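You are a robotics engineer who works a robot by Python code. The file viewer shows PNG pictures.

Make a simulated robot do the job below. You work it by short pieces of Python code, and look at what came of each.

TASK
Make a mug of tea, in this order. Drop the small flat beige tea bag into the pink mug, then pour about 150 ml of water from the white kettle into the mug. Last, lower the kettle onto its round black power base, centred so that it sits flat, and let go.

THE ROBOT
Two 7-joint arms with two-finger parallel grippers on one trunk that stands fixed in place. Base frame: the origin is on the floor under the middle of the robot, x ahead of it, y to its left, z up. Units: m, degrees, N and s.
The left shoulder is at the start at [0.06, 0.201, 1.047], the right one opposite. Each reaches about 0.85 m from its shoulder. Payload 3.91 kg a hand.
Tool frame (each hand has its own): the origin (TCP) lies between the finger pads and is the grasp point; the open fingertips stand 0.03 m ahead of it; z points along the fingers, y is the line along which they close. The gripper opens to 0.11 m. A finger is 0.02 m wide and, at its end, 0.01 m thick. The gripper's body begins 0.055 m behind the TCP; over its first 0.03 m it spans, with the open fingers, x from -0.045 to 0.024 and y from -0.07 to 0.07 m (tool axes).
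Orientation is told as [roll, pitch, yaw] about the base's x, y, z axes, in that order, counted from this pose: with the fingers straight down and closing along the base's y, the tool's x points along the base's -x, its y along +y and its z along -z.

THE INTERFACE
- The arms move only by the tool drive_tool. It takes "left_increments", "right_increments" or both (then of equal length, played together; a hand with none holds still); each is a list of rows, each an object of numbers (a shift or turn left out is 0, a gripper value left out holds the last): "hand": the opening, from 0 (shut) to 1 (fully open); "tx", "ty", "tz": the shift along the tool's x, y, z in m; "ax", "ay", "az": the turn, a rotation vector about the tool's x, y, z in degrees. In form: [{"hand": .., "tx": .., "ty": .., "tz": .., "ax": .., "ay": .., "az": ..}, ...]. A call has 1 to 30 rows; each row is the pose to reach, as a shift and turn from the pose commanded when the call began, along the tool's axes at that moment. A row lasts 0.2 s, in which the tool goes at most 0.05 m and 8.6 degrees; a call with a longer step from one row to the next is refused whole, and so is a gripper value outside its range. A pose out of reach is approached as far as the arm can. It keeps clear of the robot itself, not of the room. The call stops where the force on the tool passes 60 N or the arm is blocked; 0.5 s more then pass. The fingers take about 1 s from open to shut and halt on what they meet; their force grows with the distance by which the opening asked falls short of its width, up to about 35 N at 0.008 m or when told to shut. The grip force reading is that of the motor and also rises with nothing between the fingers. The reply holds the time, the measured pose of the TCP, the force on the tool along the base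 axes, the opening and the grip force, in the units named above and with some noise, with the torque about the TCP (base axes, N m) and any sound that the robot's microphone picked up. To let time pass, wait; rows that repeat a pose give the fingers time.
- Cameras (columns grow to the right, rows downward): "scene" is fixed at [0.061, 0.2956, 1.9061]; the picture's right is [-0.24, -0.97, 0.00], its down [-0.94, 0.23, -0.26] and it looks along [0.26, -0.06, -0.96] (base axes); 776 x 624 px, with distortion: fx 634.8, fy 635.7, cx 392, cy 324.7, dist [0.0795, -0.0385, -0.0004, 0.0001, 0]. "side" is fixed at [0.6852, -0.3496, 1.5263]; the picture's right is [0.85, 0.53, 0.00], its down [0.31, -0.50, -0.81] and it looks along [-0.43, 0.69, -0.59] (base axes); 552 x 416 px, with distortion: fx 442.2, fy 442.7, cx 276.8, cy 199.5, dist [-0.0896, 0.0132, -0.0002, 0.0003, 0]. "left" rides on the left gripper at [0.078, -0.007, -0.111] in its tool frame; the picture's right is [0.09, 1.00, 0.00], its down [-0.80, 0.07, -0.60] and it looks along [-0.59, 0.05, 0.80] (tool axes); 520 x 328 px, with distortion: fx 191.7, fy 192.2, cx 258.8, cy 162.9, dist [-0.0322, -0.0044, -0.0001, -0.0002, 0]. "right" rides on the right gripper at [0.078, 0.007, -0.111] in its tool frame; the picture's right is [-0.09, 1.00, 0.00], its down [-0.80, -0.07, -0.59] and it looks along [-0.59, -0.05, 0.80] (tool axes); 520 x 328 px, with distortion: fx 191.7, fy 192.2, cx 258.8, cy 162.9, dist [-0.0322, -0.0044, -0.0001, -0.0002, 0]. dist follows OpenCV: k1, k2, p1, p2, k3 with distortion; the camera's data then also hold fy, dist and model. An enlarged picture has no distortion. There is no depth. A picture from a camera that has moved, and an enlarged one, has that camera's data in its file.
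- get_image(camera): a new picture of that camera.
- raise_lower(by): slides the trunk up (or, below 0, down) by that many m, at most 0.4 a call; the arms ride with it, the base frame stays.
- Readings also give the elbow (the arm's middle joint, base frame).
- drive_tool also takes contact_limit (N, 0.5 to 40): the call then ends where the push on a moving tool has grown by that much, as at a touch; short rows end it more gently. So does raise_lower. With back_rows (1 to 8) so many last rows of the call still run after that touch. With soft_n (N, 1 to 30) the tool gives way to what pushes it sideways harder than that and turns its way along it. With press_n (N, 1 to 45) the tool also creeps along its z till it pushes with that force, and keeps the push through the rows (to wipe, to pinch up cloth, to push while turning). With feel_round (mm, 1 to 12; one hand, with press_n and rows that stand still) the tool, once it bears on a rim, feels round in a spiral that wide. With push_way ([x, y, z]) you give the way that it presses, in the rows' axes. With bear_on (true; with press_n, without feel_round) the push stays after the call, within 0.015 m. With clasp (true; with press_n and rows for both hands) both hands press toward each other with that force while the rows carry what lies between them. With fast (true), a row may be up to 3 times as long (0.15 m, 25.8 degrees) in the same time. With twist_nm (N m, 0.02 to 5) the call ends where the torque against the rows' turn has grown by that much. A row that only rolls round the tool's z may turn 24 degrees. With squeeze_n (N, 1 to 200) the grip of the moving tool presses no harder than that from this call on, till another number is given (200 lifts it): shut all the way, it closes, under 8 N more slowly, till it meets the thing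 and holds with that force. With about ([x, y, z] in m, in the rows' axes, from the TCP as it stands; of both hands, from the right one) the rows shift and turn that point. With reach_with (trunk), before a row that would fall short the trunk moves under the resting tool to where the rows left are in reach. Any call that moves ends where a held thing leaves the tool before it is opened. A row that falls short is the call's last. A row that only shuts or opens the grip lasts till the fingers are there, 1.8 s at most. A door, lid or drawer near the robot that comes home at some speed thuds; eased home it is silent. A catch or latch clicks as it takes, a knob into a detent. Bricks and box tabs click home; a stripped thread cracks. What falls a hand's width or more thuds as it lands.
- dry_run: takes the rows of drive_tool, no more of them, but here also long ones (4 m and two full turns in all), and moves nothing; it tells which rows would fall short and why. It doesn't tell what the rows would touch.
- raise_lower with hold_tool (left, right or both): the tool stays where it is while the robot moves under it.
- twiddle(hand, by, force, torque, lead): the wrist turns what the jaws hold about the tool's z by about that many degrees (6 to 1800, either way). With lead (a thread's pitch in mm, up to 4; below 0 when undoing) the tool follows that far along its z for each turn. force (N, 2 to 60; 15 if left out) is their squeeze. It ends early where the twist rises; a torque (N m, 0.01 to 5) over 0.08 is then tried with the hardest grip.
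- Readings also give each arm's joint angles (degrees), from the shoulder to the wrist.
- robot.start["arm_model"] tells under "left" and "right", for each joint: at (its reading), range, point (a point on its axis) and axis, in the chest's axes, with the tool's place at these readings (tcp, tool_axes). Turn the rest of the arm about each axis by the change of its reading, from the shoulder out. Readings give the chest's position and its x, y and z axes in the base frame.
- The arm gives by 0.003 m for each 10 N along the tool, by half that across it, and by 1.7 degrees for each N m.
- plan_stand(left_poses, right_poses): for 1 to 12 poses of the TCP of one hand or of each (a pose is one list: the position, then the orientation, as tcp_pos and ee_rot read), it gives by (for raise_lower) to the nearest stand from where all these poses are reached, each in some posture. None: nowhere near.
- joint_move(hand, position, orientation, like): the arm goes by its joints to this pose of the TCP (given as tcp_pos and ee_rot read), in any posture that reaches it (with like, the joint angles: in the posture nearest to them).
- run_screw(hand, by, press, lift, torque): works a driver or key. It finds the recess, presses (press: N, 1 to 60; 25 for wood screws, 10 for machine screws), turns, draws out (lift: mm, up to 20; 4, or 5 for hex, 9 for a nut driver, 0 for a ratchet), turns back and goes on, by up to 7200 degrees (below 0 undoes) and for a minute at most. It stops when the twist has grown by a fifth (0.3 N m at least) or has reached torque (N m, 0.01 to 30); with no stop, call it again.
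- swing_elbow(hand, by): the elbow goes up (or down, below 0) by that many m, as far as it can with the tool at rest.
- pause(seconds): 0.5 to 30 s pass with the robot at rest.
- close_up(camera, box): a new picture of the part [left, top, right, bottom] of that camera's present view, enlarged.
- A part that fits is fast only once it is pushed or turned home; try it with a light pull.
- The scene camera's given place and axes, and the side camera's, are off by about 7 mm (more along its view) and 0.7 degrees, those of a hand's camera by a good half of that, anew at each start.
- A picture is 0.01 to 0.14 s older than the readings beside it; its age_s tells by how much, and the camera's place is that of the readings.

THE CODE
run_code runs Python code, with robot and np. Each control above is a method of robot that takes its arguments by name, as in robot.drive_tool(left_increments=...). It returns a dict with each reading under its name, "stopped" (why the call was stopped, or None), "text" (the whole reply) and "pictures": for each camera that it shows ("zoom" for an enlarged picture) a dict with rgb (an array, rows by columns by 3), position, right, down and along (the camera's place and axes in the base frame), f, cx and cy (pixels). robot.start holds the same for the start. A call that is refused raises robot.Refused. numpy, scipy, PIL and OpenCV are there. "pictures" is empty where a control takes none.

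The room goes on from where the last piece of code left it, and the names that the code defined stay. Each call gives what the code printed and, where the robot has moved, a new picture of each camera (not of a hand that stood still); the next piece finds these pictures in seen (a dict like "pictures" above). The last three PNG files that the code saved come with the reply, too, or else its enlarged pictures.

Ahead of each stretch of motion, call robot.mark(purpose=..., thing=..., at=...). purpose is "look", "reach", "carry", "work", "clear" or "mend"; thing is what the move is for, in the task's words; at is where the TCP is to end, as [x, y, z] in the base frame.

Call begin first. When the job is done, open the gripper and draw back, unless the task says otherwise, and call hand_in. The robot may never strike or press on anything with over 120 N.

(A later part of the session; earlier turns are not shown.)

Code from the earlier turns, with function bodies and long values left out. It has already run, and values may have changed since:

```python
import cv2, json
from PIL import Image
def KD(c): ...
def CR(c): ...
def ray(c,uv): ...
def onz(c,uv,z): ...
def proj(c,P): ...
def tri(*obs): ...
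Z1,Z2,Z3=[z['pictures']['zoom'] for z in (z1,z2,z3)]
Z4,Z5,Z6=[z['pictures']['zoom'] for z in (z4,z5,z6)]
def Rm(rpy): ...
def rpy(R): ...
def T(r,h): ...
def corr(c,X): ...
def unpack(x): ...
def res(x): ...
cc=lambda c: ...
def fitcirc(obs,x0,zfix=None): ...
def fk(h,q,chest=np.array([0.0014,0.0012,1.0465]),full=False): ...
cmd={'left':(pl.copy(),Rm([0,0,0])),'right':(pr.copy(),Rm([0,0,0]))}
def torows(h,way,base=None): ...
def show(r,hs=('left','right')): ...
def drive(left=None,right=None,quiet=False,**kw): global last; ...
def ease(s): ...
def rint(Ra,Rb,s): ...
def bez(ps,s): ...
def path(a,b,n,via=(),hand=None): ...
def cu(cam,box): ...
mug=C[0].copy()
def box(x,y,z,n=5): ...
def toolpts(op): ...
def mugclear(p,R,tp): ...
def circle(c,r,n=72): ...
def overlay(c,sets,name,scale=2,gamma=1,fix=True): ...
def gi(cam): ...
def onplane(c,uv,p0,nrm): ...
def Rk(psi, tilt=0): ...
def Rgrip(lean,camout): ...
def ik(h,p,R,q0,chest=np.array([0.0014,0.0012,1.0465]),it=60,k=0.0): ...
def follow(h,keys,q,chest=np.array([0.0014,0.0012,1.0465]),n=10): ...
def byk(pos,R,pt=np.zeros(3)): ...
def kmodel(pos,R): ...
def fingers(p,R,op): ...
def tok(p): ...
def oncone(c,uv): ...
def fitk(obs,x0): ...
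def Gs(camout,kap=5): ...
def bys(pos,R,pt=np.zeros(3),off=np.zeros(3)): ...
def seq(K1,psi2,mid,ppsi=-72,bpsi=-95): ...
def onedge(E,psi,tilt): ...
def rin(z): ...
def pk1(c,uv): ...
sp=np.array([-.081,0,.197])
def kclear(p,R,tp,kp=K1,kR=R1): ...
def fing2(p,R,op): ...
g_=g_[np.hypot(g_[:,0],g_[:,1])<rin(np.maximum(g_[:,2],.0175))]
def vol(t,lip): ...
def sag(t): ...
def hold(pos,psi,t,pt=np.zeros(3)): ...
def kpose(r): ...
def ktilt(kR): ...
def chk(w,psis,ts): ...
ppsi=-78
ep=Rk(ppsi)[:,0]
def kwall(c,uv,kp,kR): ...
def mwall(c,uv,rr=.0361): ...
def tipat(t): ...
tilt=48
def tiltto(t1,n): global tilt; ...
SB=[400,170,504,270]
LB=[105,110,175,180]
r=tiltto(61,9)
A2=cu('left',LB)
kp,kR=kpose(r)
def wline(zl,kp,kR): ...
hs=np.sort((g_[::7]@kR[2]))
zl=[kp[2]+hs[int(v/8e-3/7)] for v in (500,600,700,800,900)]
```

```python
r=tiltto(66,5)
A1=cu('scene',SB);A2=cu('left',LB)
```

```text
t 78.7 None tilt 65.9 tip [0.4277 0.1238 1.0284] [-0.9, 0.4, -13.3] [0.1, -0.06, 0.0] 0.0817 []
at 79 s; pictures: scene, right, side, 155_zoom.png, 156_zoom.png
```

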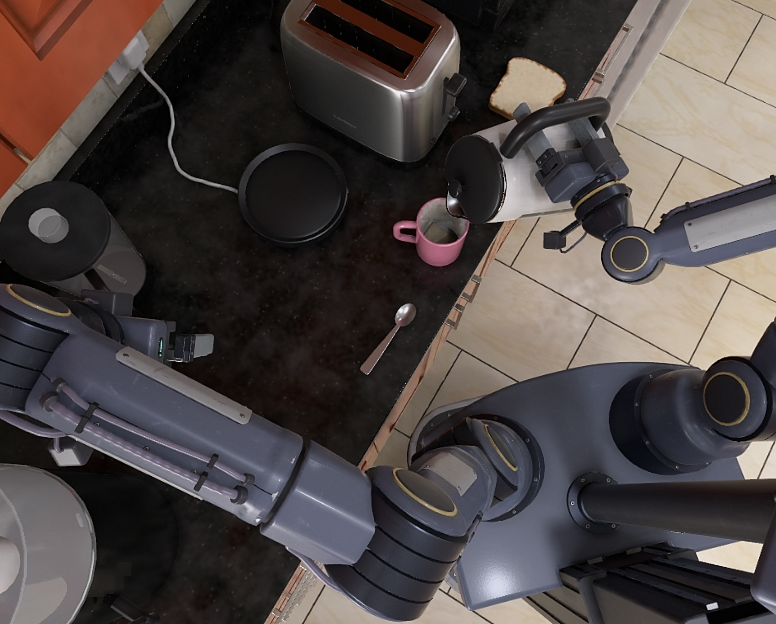

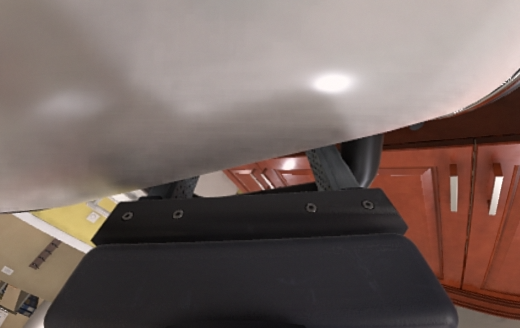

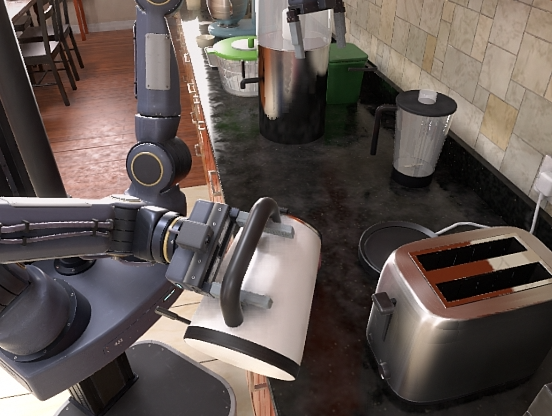

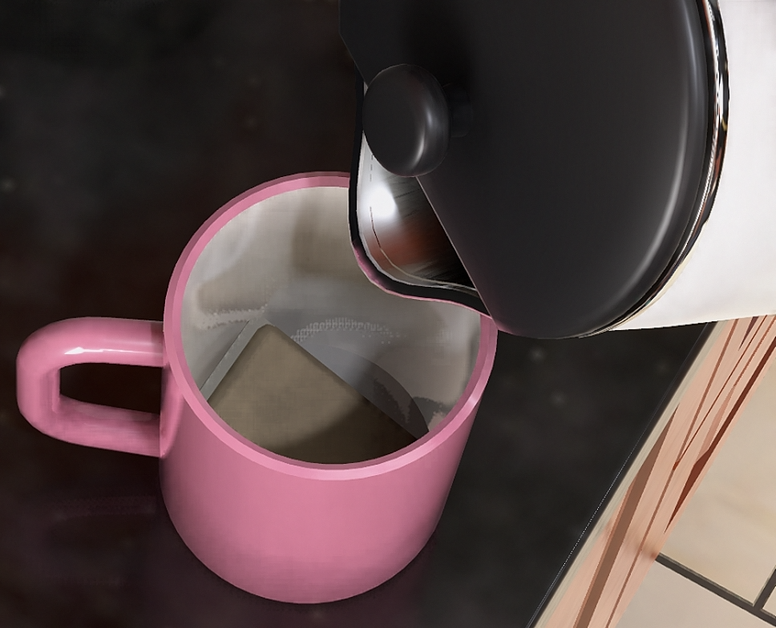

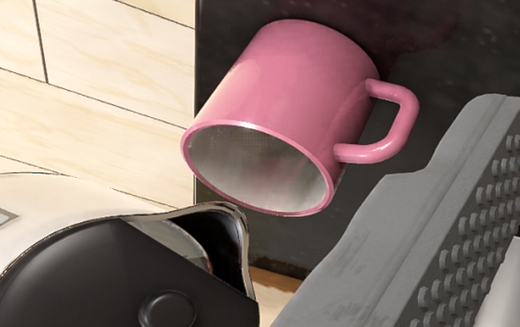

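```python
def tipat(t):
    return np.r_[mug[:2],np.interp(t,[48,61,68,75],[1.066,1.031,1.025,1.022])]+ep*np.interp(t,[48,61,66,70],[.018,.008,.008,.010])
r=tiltto(70,4)
A1=cu('scene',SB);A2=cu('left',LB)
```

```text
t 82.1 None tilt 70.2 tip [0.4257 0.1192 1.0247] [0.5, -0.8, -12.6] [0.17, -0.09, -0.01] 0.0817 []
at 82 s; pictures: scene, right, side, 159_zoom.png, 160_zoom.png
```

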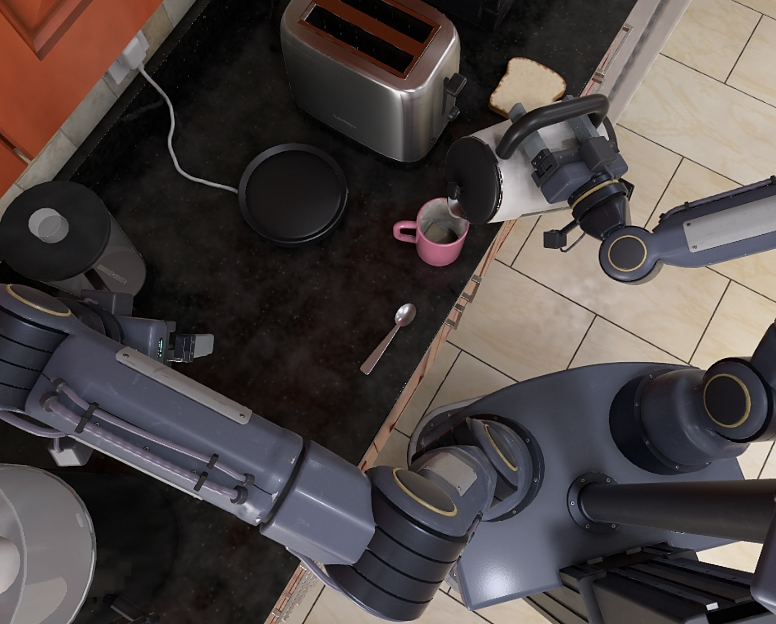

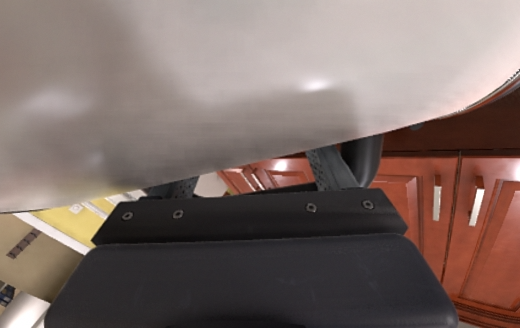

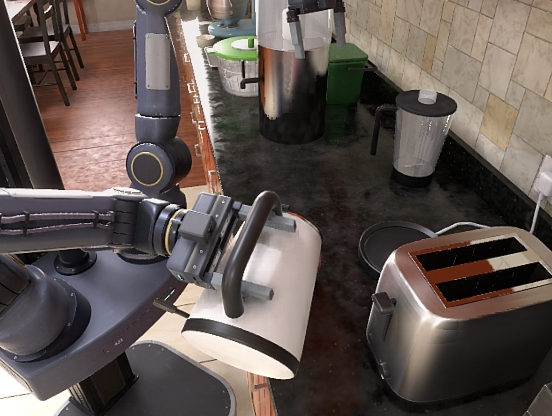

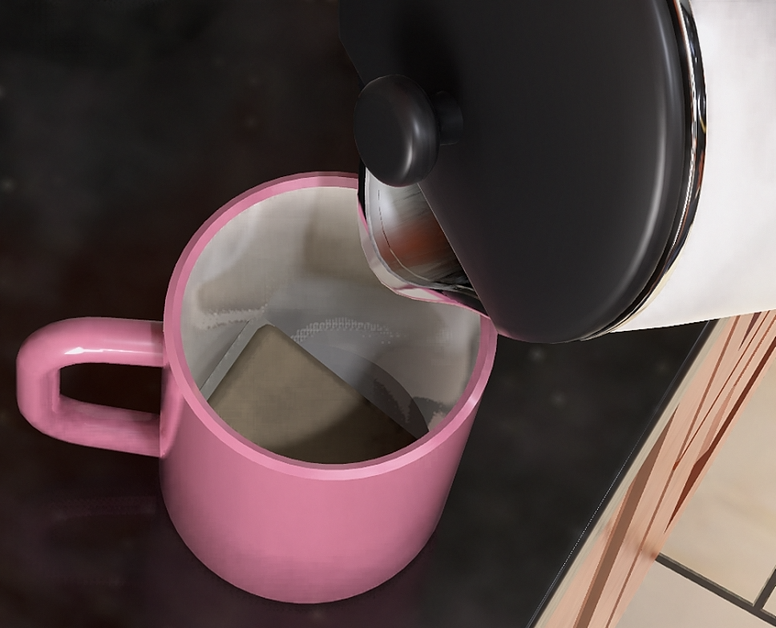

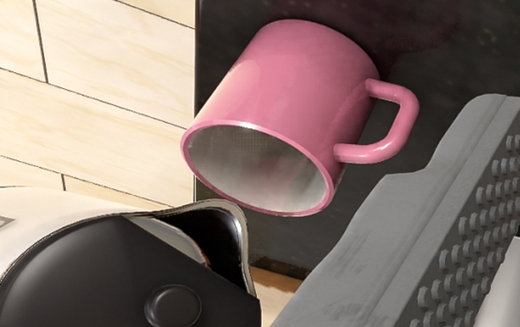

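```python
r=tiltto(74,4)
A1=cu('scene',SB);A2=cu('left',LB)
```

```text
t 85.4 None tilt 74.0 tip [0.4257 0.1205 1.0242] [0.3, -0.1, -13.4] [0.2, -0.11, 0.01] 0.0817 []
at 86 s; pictures: scene, right, side, 163_zoom.png, 164_zoom.png
```

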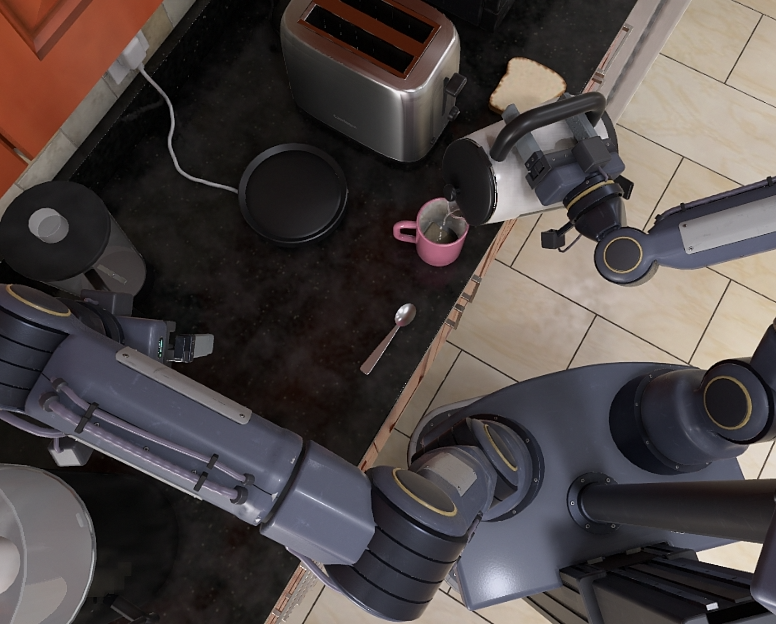

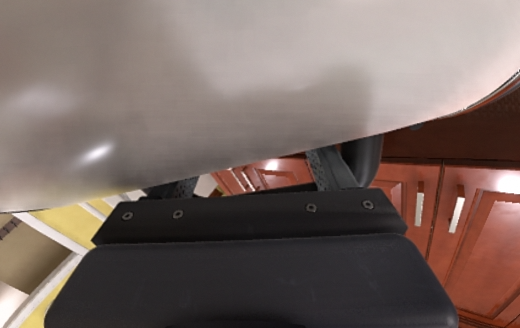

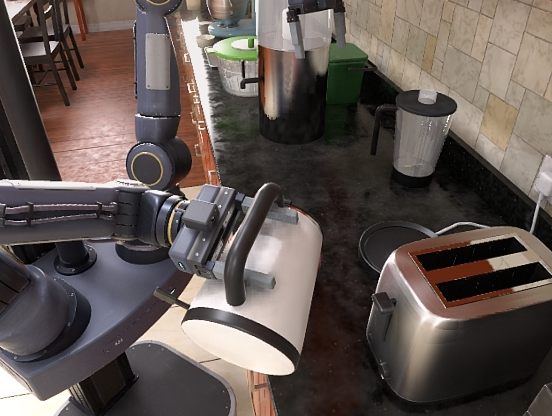

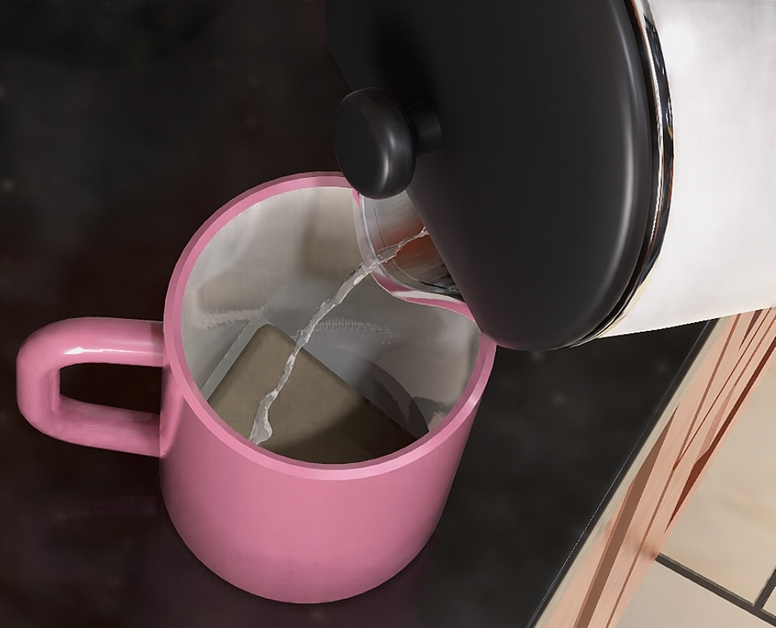

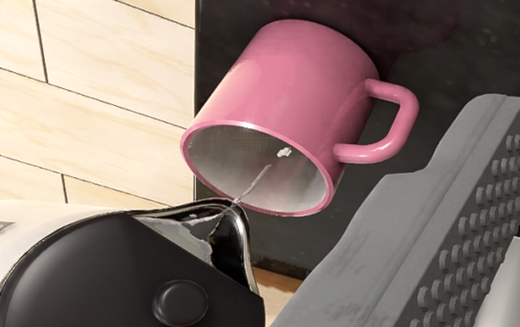

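```python
A0=cu('scene',SB)
r=tiltto(75.7,3)
A1=cu('scene',SB);A2=cu('left',LB)
def mr(z): return .0338+.0023*(z-.917)/.088
def mvol(z): r0,r1=mr(.917),mr(z);return np.pi*(z-.917)*(r0*r0+r0*r1+r1*r1)/3*1e6
zz_=np.linspace(.917,1.005,200);vv_=mvol(zz_)
def arcs(vs=(50,100,150,200)):
    out=[]
    for v in vs:
        z=np.interp(v,vv_,zz_);a_=np.radians(np.arange(-95,50,12));out.append(np.c_[mug[0]+mr(z)*np.cos(a_),mug[1]+mr(z)*np.sin(a_),0*a_+z])
    return out
overlay(A0,arcs(),'o1.png',scale=1);overlay(A1,arcs(),'o2.png',scale=1);overlay(A2,[],'o3.png',scale=1)
```

```text
t 90.1 None tilt 75.6 tip [0.4271 0.121  1.0239] [-0.4, 0.0, -13.6] [0.3, -0.05, 0.0] 0.0816 []
at 90 s; pictures: scene, right, side, o1.png, o2.png, o3.png
```

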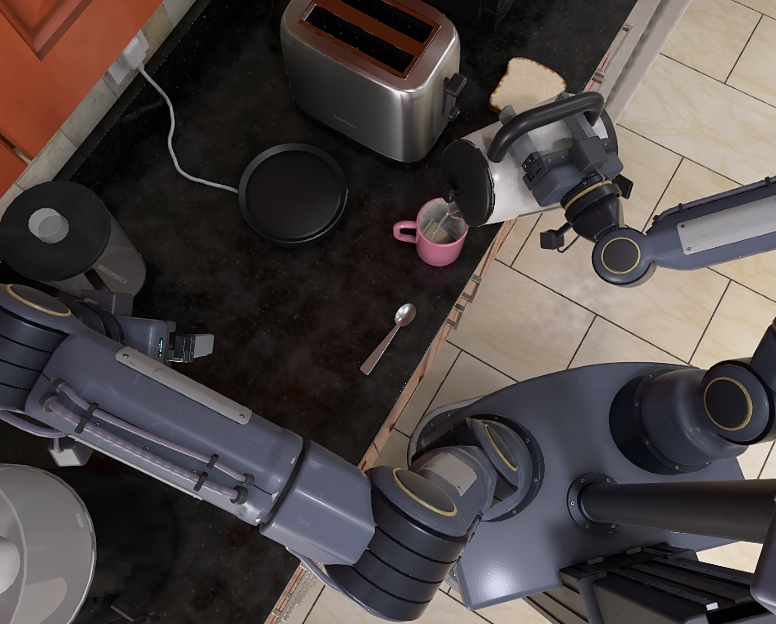

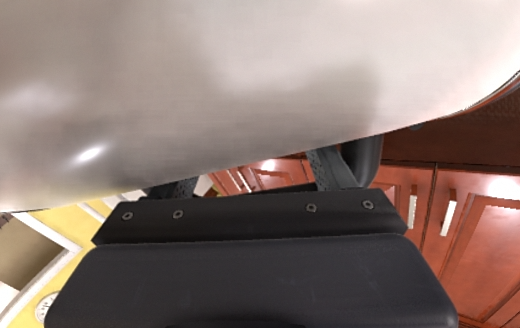

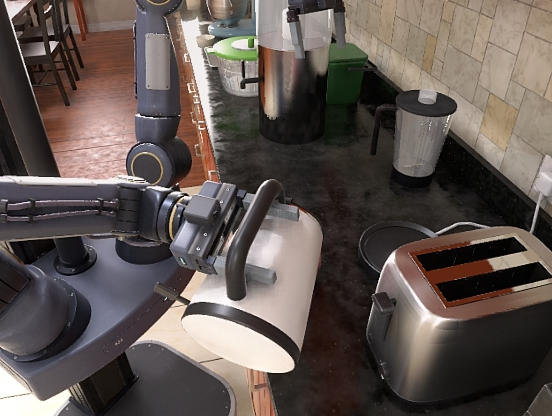

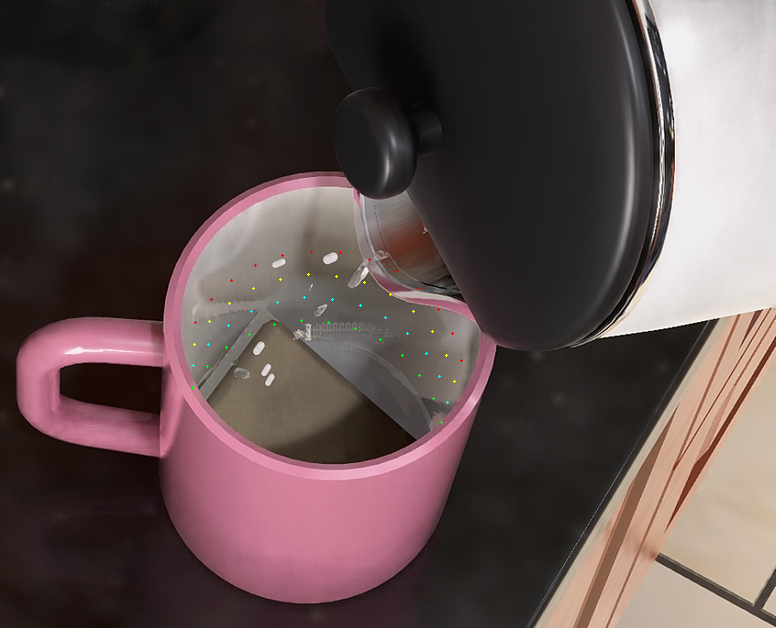

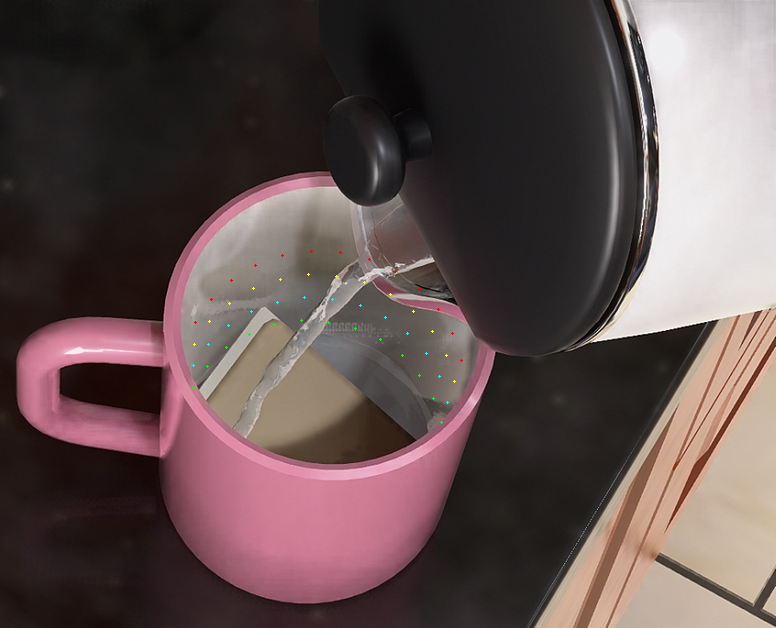

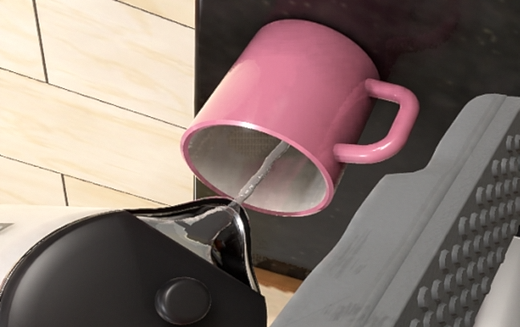

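```python
A3=cu('scene',SB)
r=tiltto(76.7,3)
def crop(c,name,dots=True,lo=40,hi=190):
    im=np.array(c['rgb']).astype(float)[165:485,160:500]
    im=np.clip((im-lo)/(hi-lo),0,1)*255;im=cv2.resize(im.astype(np.uint8),None,fx=3,fy=3,interpolation=cv2.INTER_CUBIC)
    if dots:
        for Q,col in zip(arcs(),[(0,255,0),(0,255,255),(255,255,0),(255,0,0)]):
            for u in proj(cc(c),Q): cv2.circle(im,(int((u[0]-160+.5)*3),int((u[1]-165+.5)*3)),2,col,-1)
    Image.fromarray(im).save(name)
crop(A0,'o1.png');crop(A3,'o2.png')
```

```text
t 94.7 None tilt 76.4 tip [0.4257 0.1209 1.0238] [0.7, 0.1, -13.1] [0.26, -0.07, 0.01] 0.0816 []
at 95 s; pictures: scene, side, o1.png, o2.png
```

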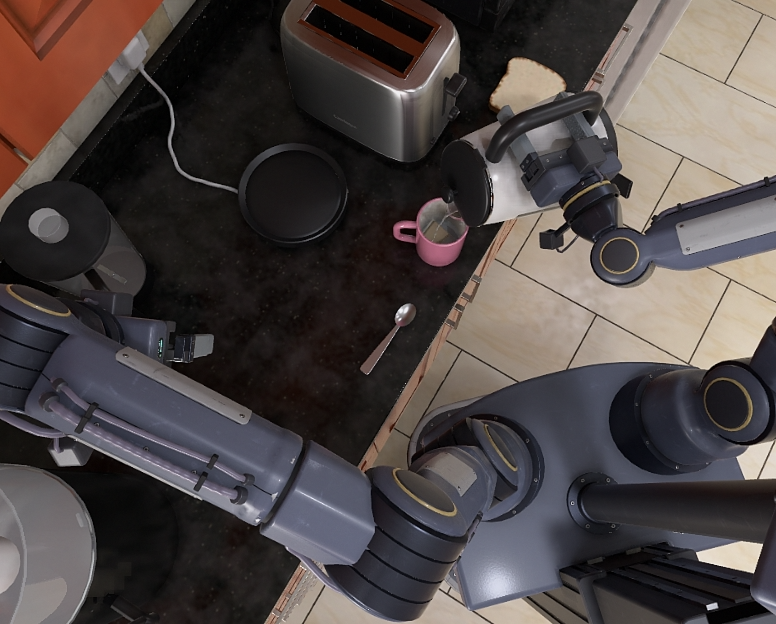

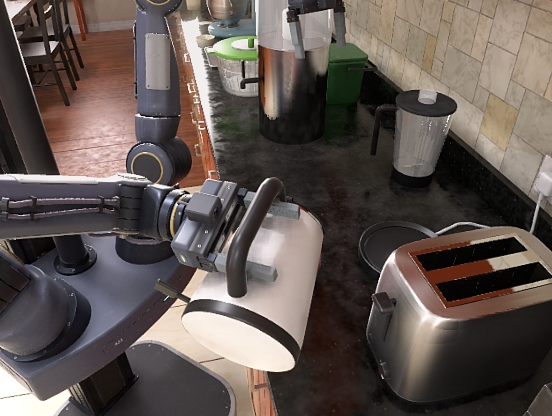

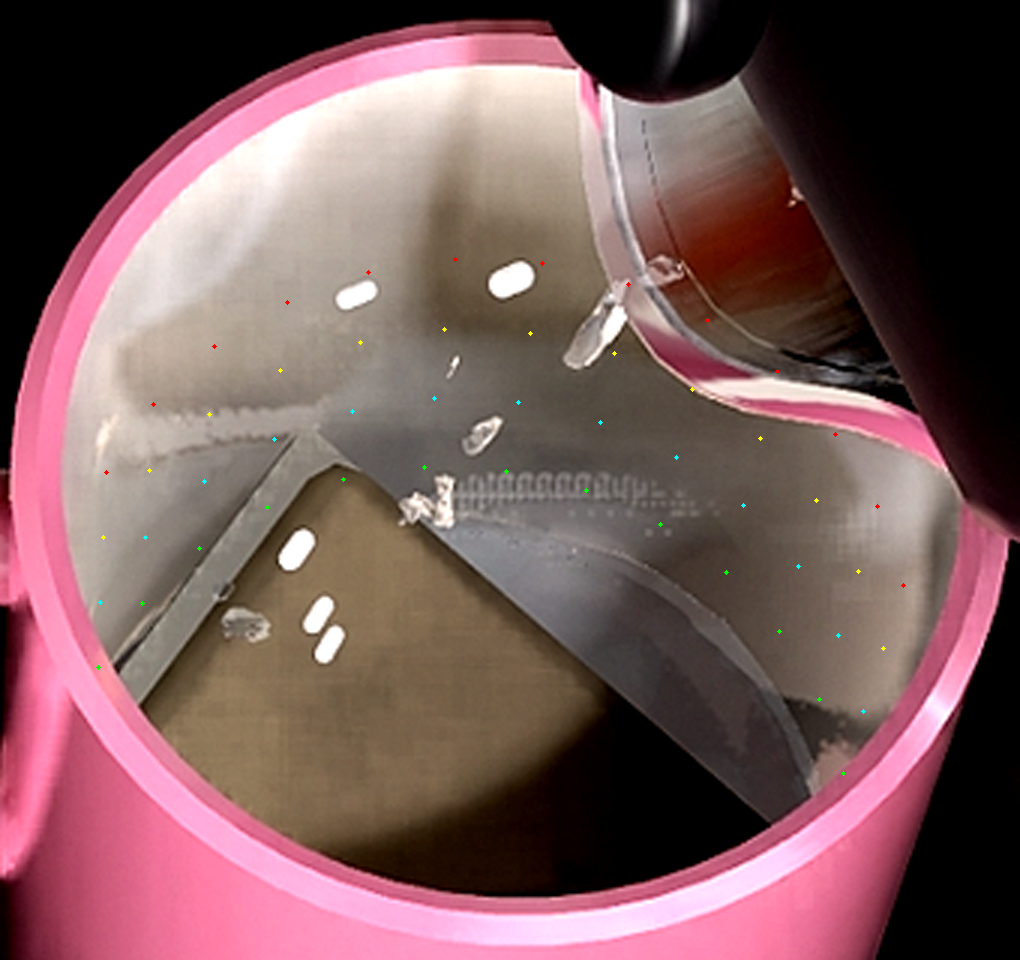

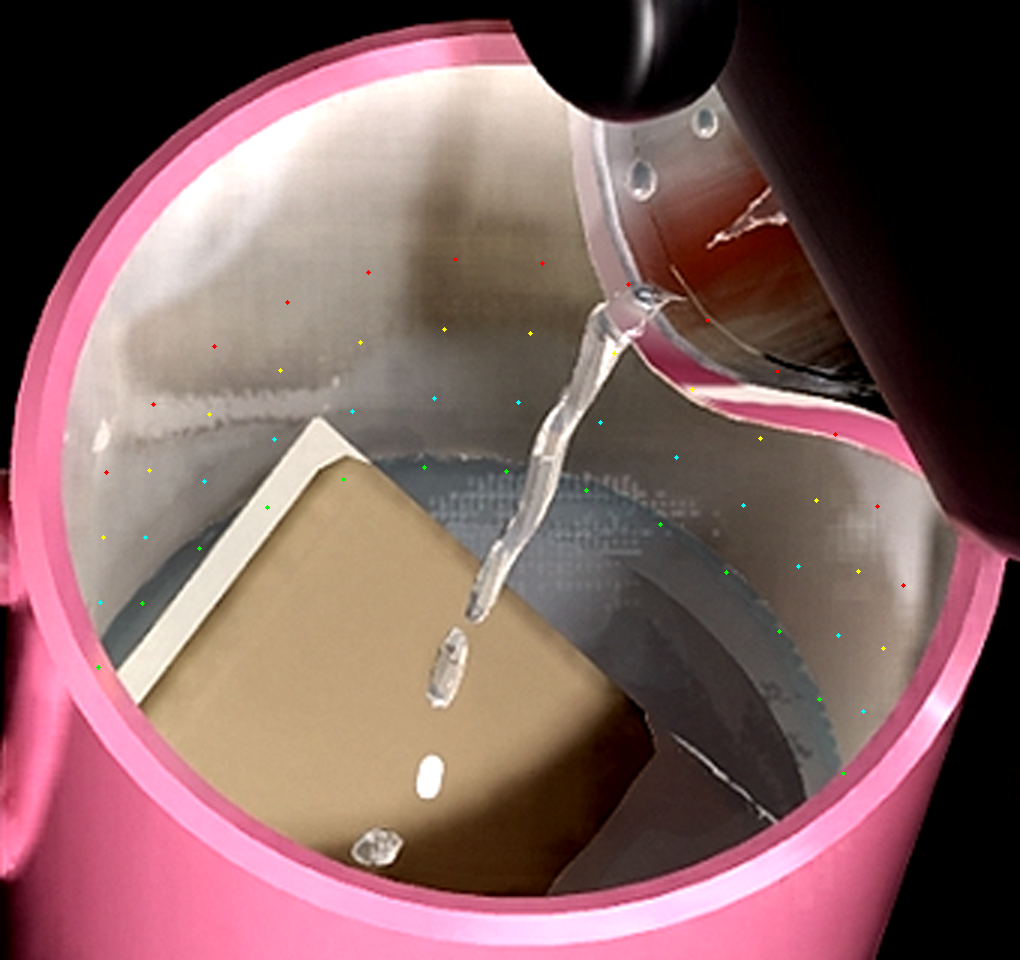

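```python
A4=cu('scene',SB)
r=tiltto(78.0,3)
r=robot.pause(seconds=2.0);last=r;print(r['t'],r['right_ft_force'],ktilt(kpose(r)[1]))
A5=cu('scene',SB)
crop(A4,'o1.png');crop(A5,'o2.png')
```

```text
t 99.1 None tilt 78.1 tip [0.4264 0.1185 1.0242] [0.0, -0.8, -13.4] [0.27, -0.04, -0.03] 0.0816 []
101.2 [-0.1, -0.1, -12.3] 78.00597564882129
at 101 s; pictures: scene, right, side, o1.png, o2.png
```

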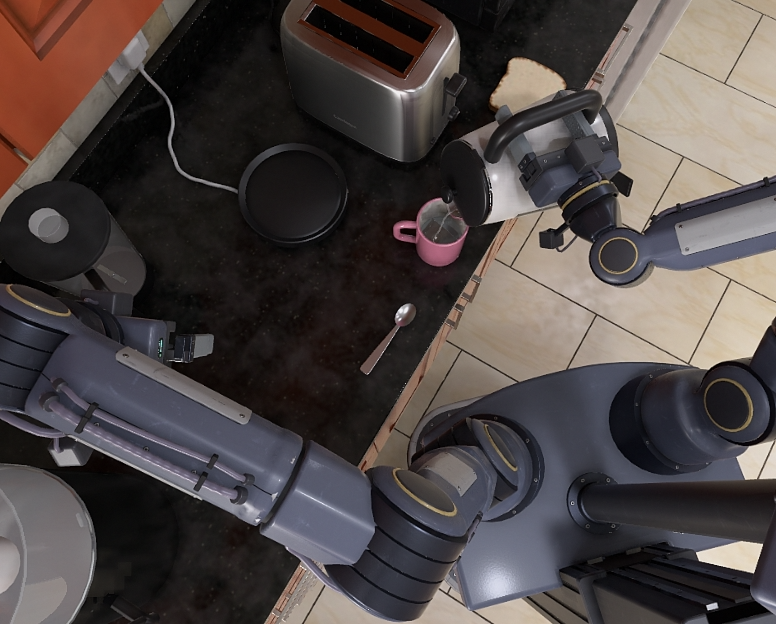

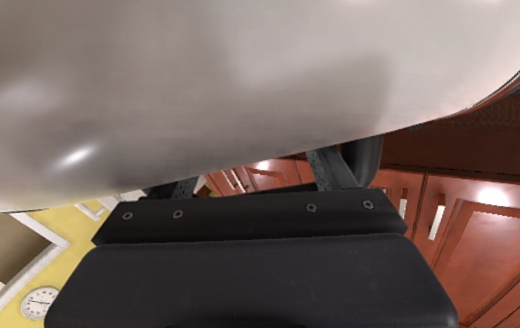

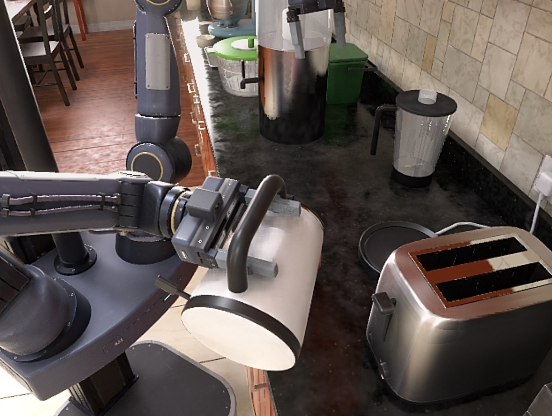

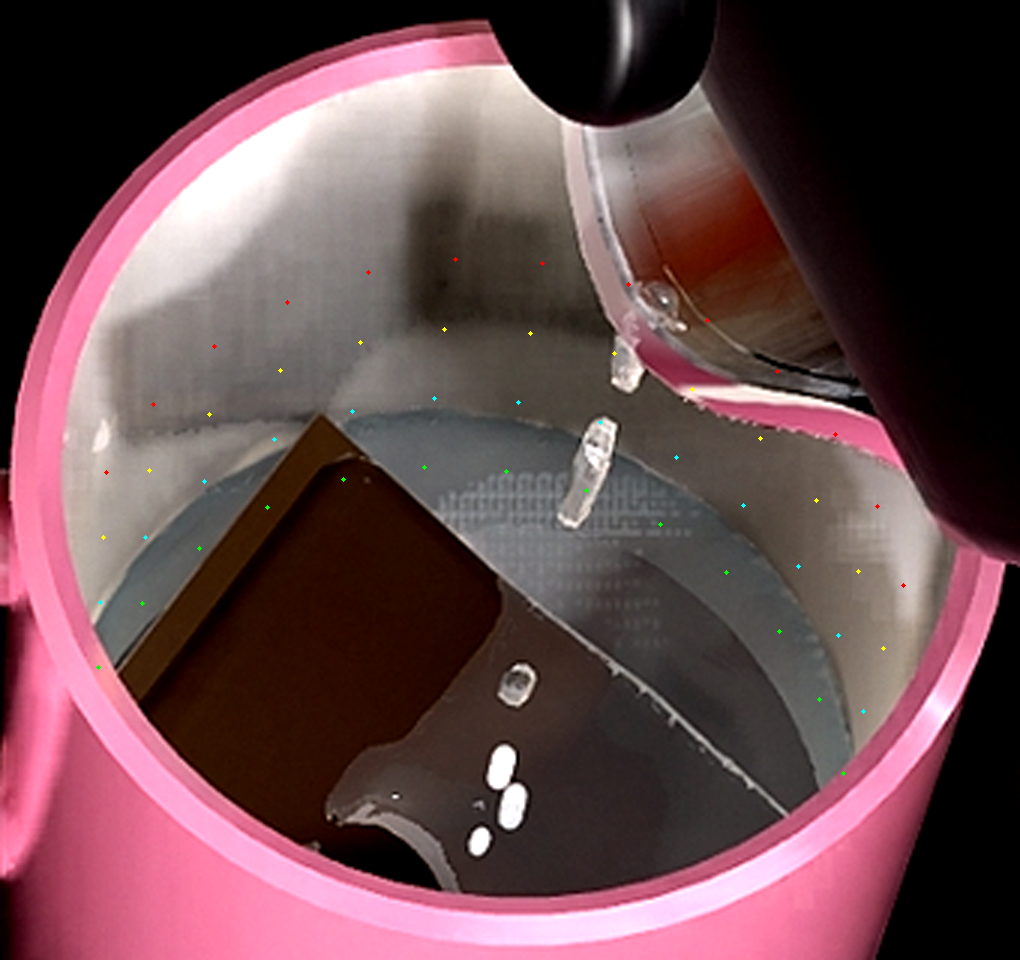

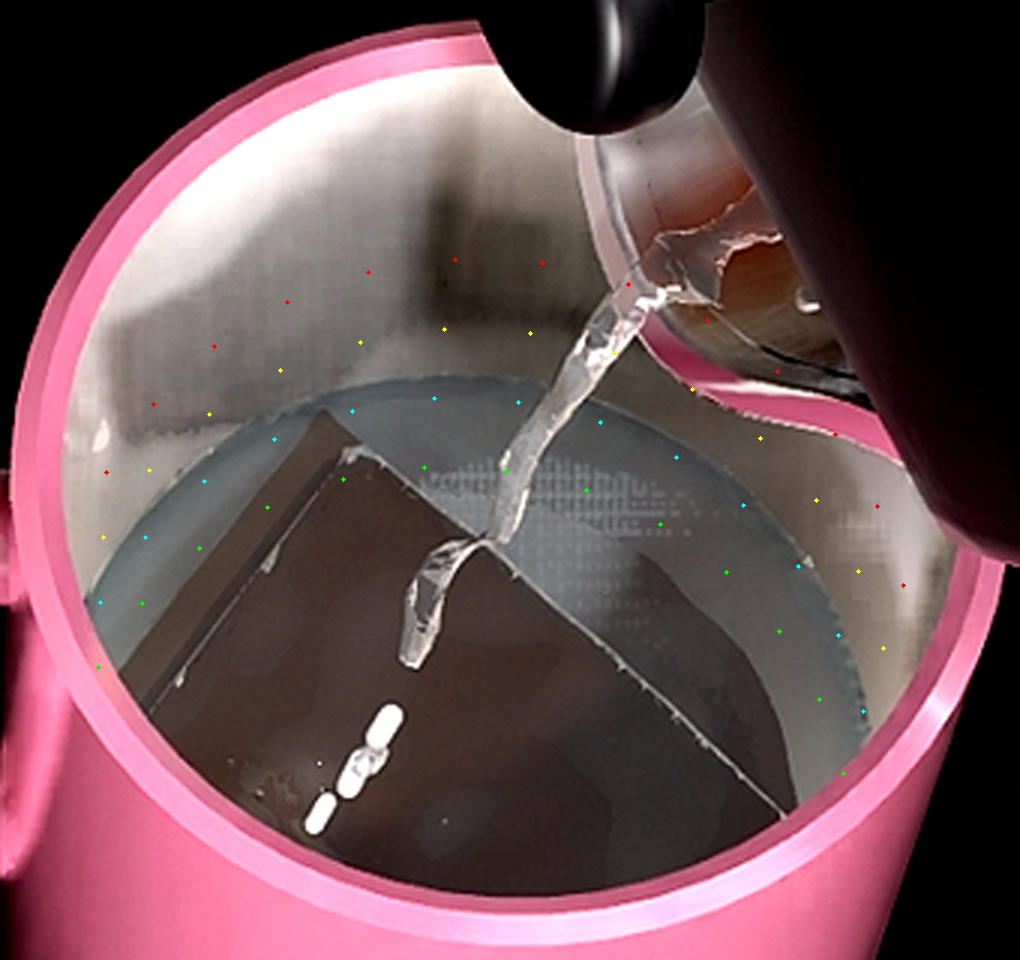

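```python
A6=cu('scene',SB)
r=tiltto(78.85,2)
r=robot.pause(seconds=2.0);last=r;print(r['t'],r['right_ft_force'],ktilt(kpose(r)[1]))
A7=cu('scene',SB)
crop(A6,'o1.png');crop(A7,'o2.png')
```

```text
t 105.6 None tilt 79.1 tip [0.427  0.1186 1.0244] [-0.6, -0.7, -11.6] [0.29, -0.02, -0.01] 0.0817 []
107.6 [0.2, -0.3, -11.9] 79.20122731870053
at 108 s; pictures: scene, side, o1.png, o2.png
```

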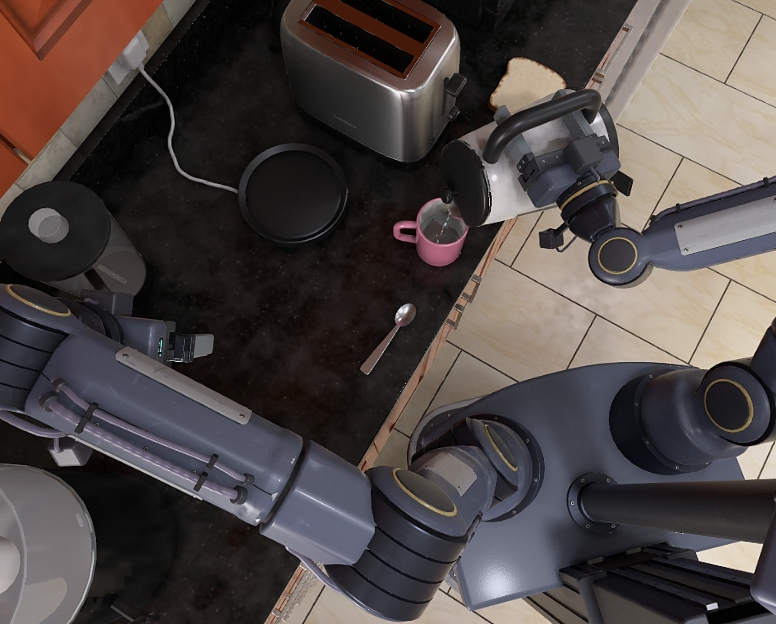

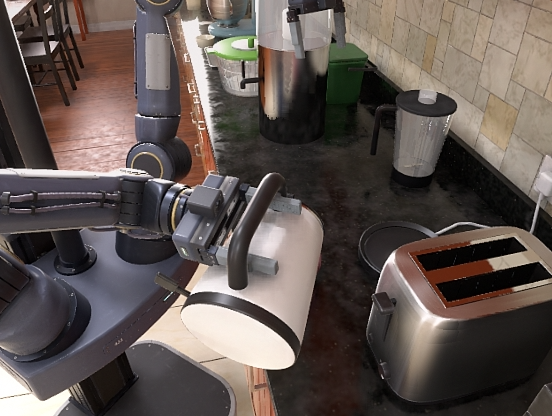

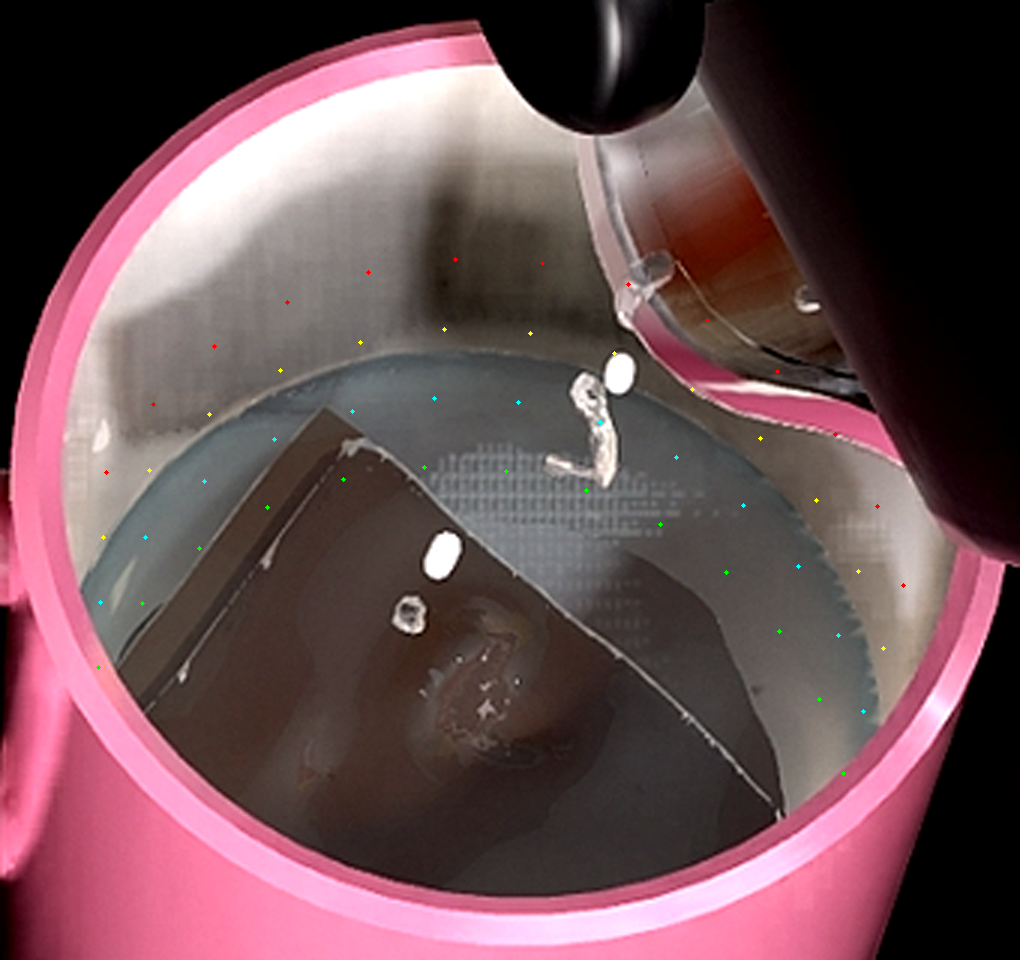

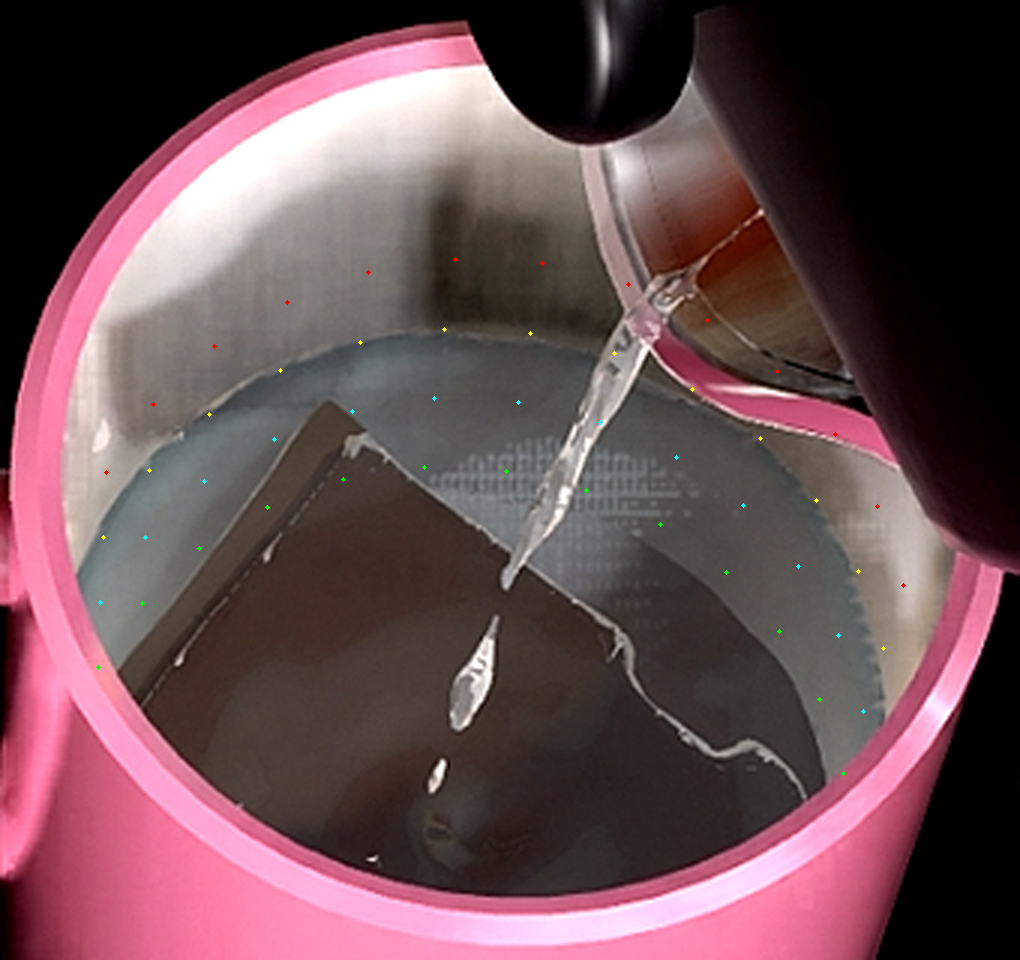

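```python
r=tiltto(48,11)
A8=cu('scene',SB);crop(A8,'o1.png')
A9=cu('scene',[370,140,540,290]);overlay(A9,[],'o2.png',scale=1,gamma=.7)
RH4=cu('right',[130,60,450,230]);overlay(RH4,[],'o3.png',scale=1)
```

```text
t 113.8 None tilt 47.7 tip [0.4278 0.1125 1.0694] [-0.6, 0.5, -11.8] [-0.19, -0.09, 0.0] 0.0817 []
at 115 s; pictures: scene, right, side, o1.png, o2.png, o3.png
```

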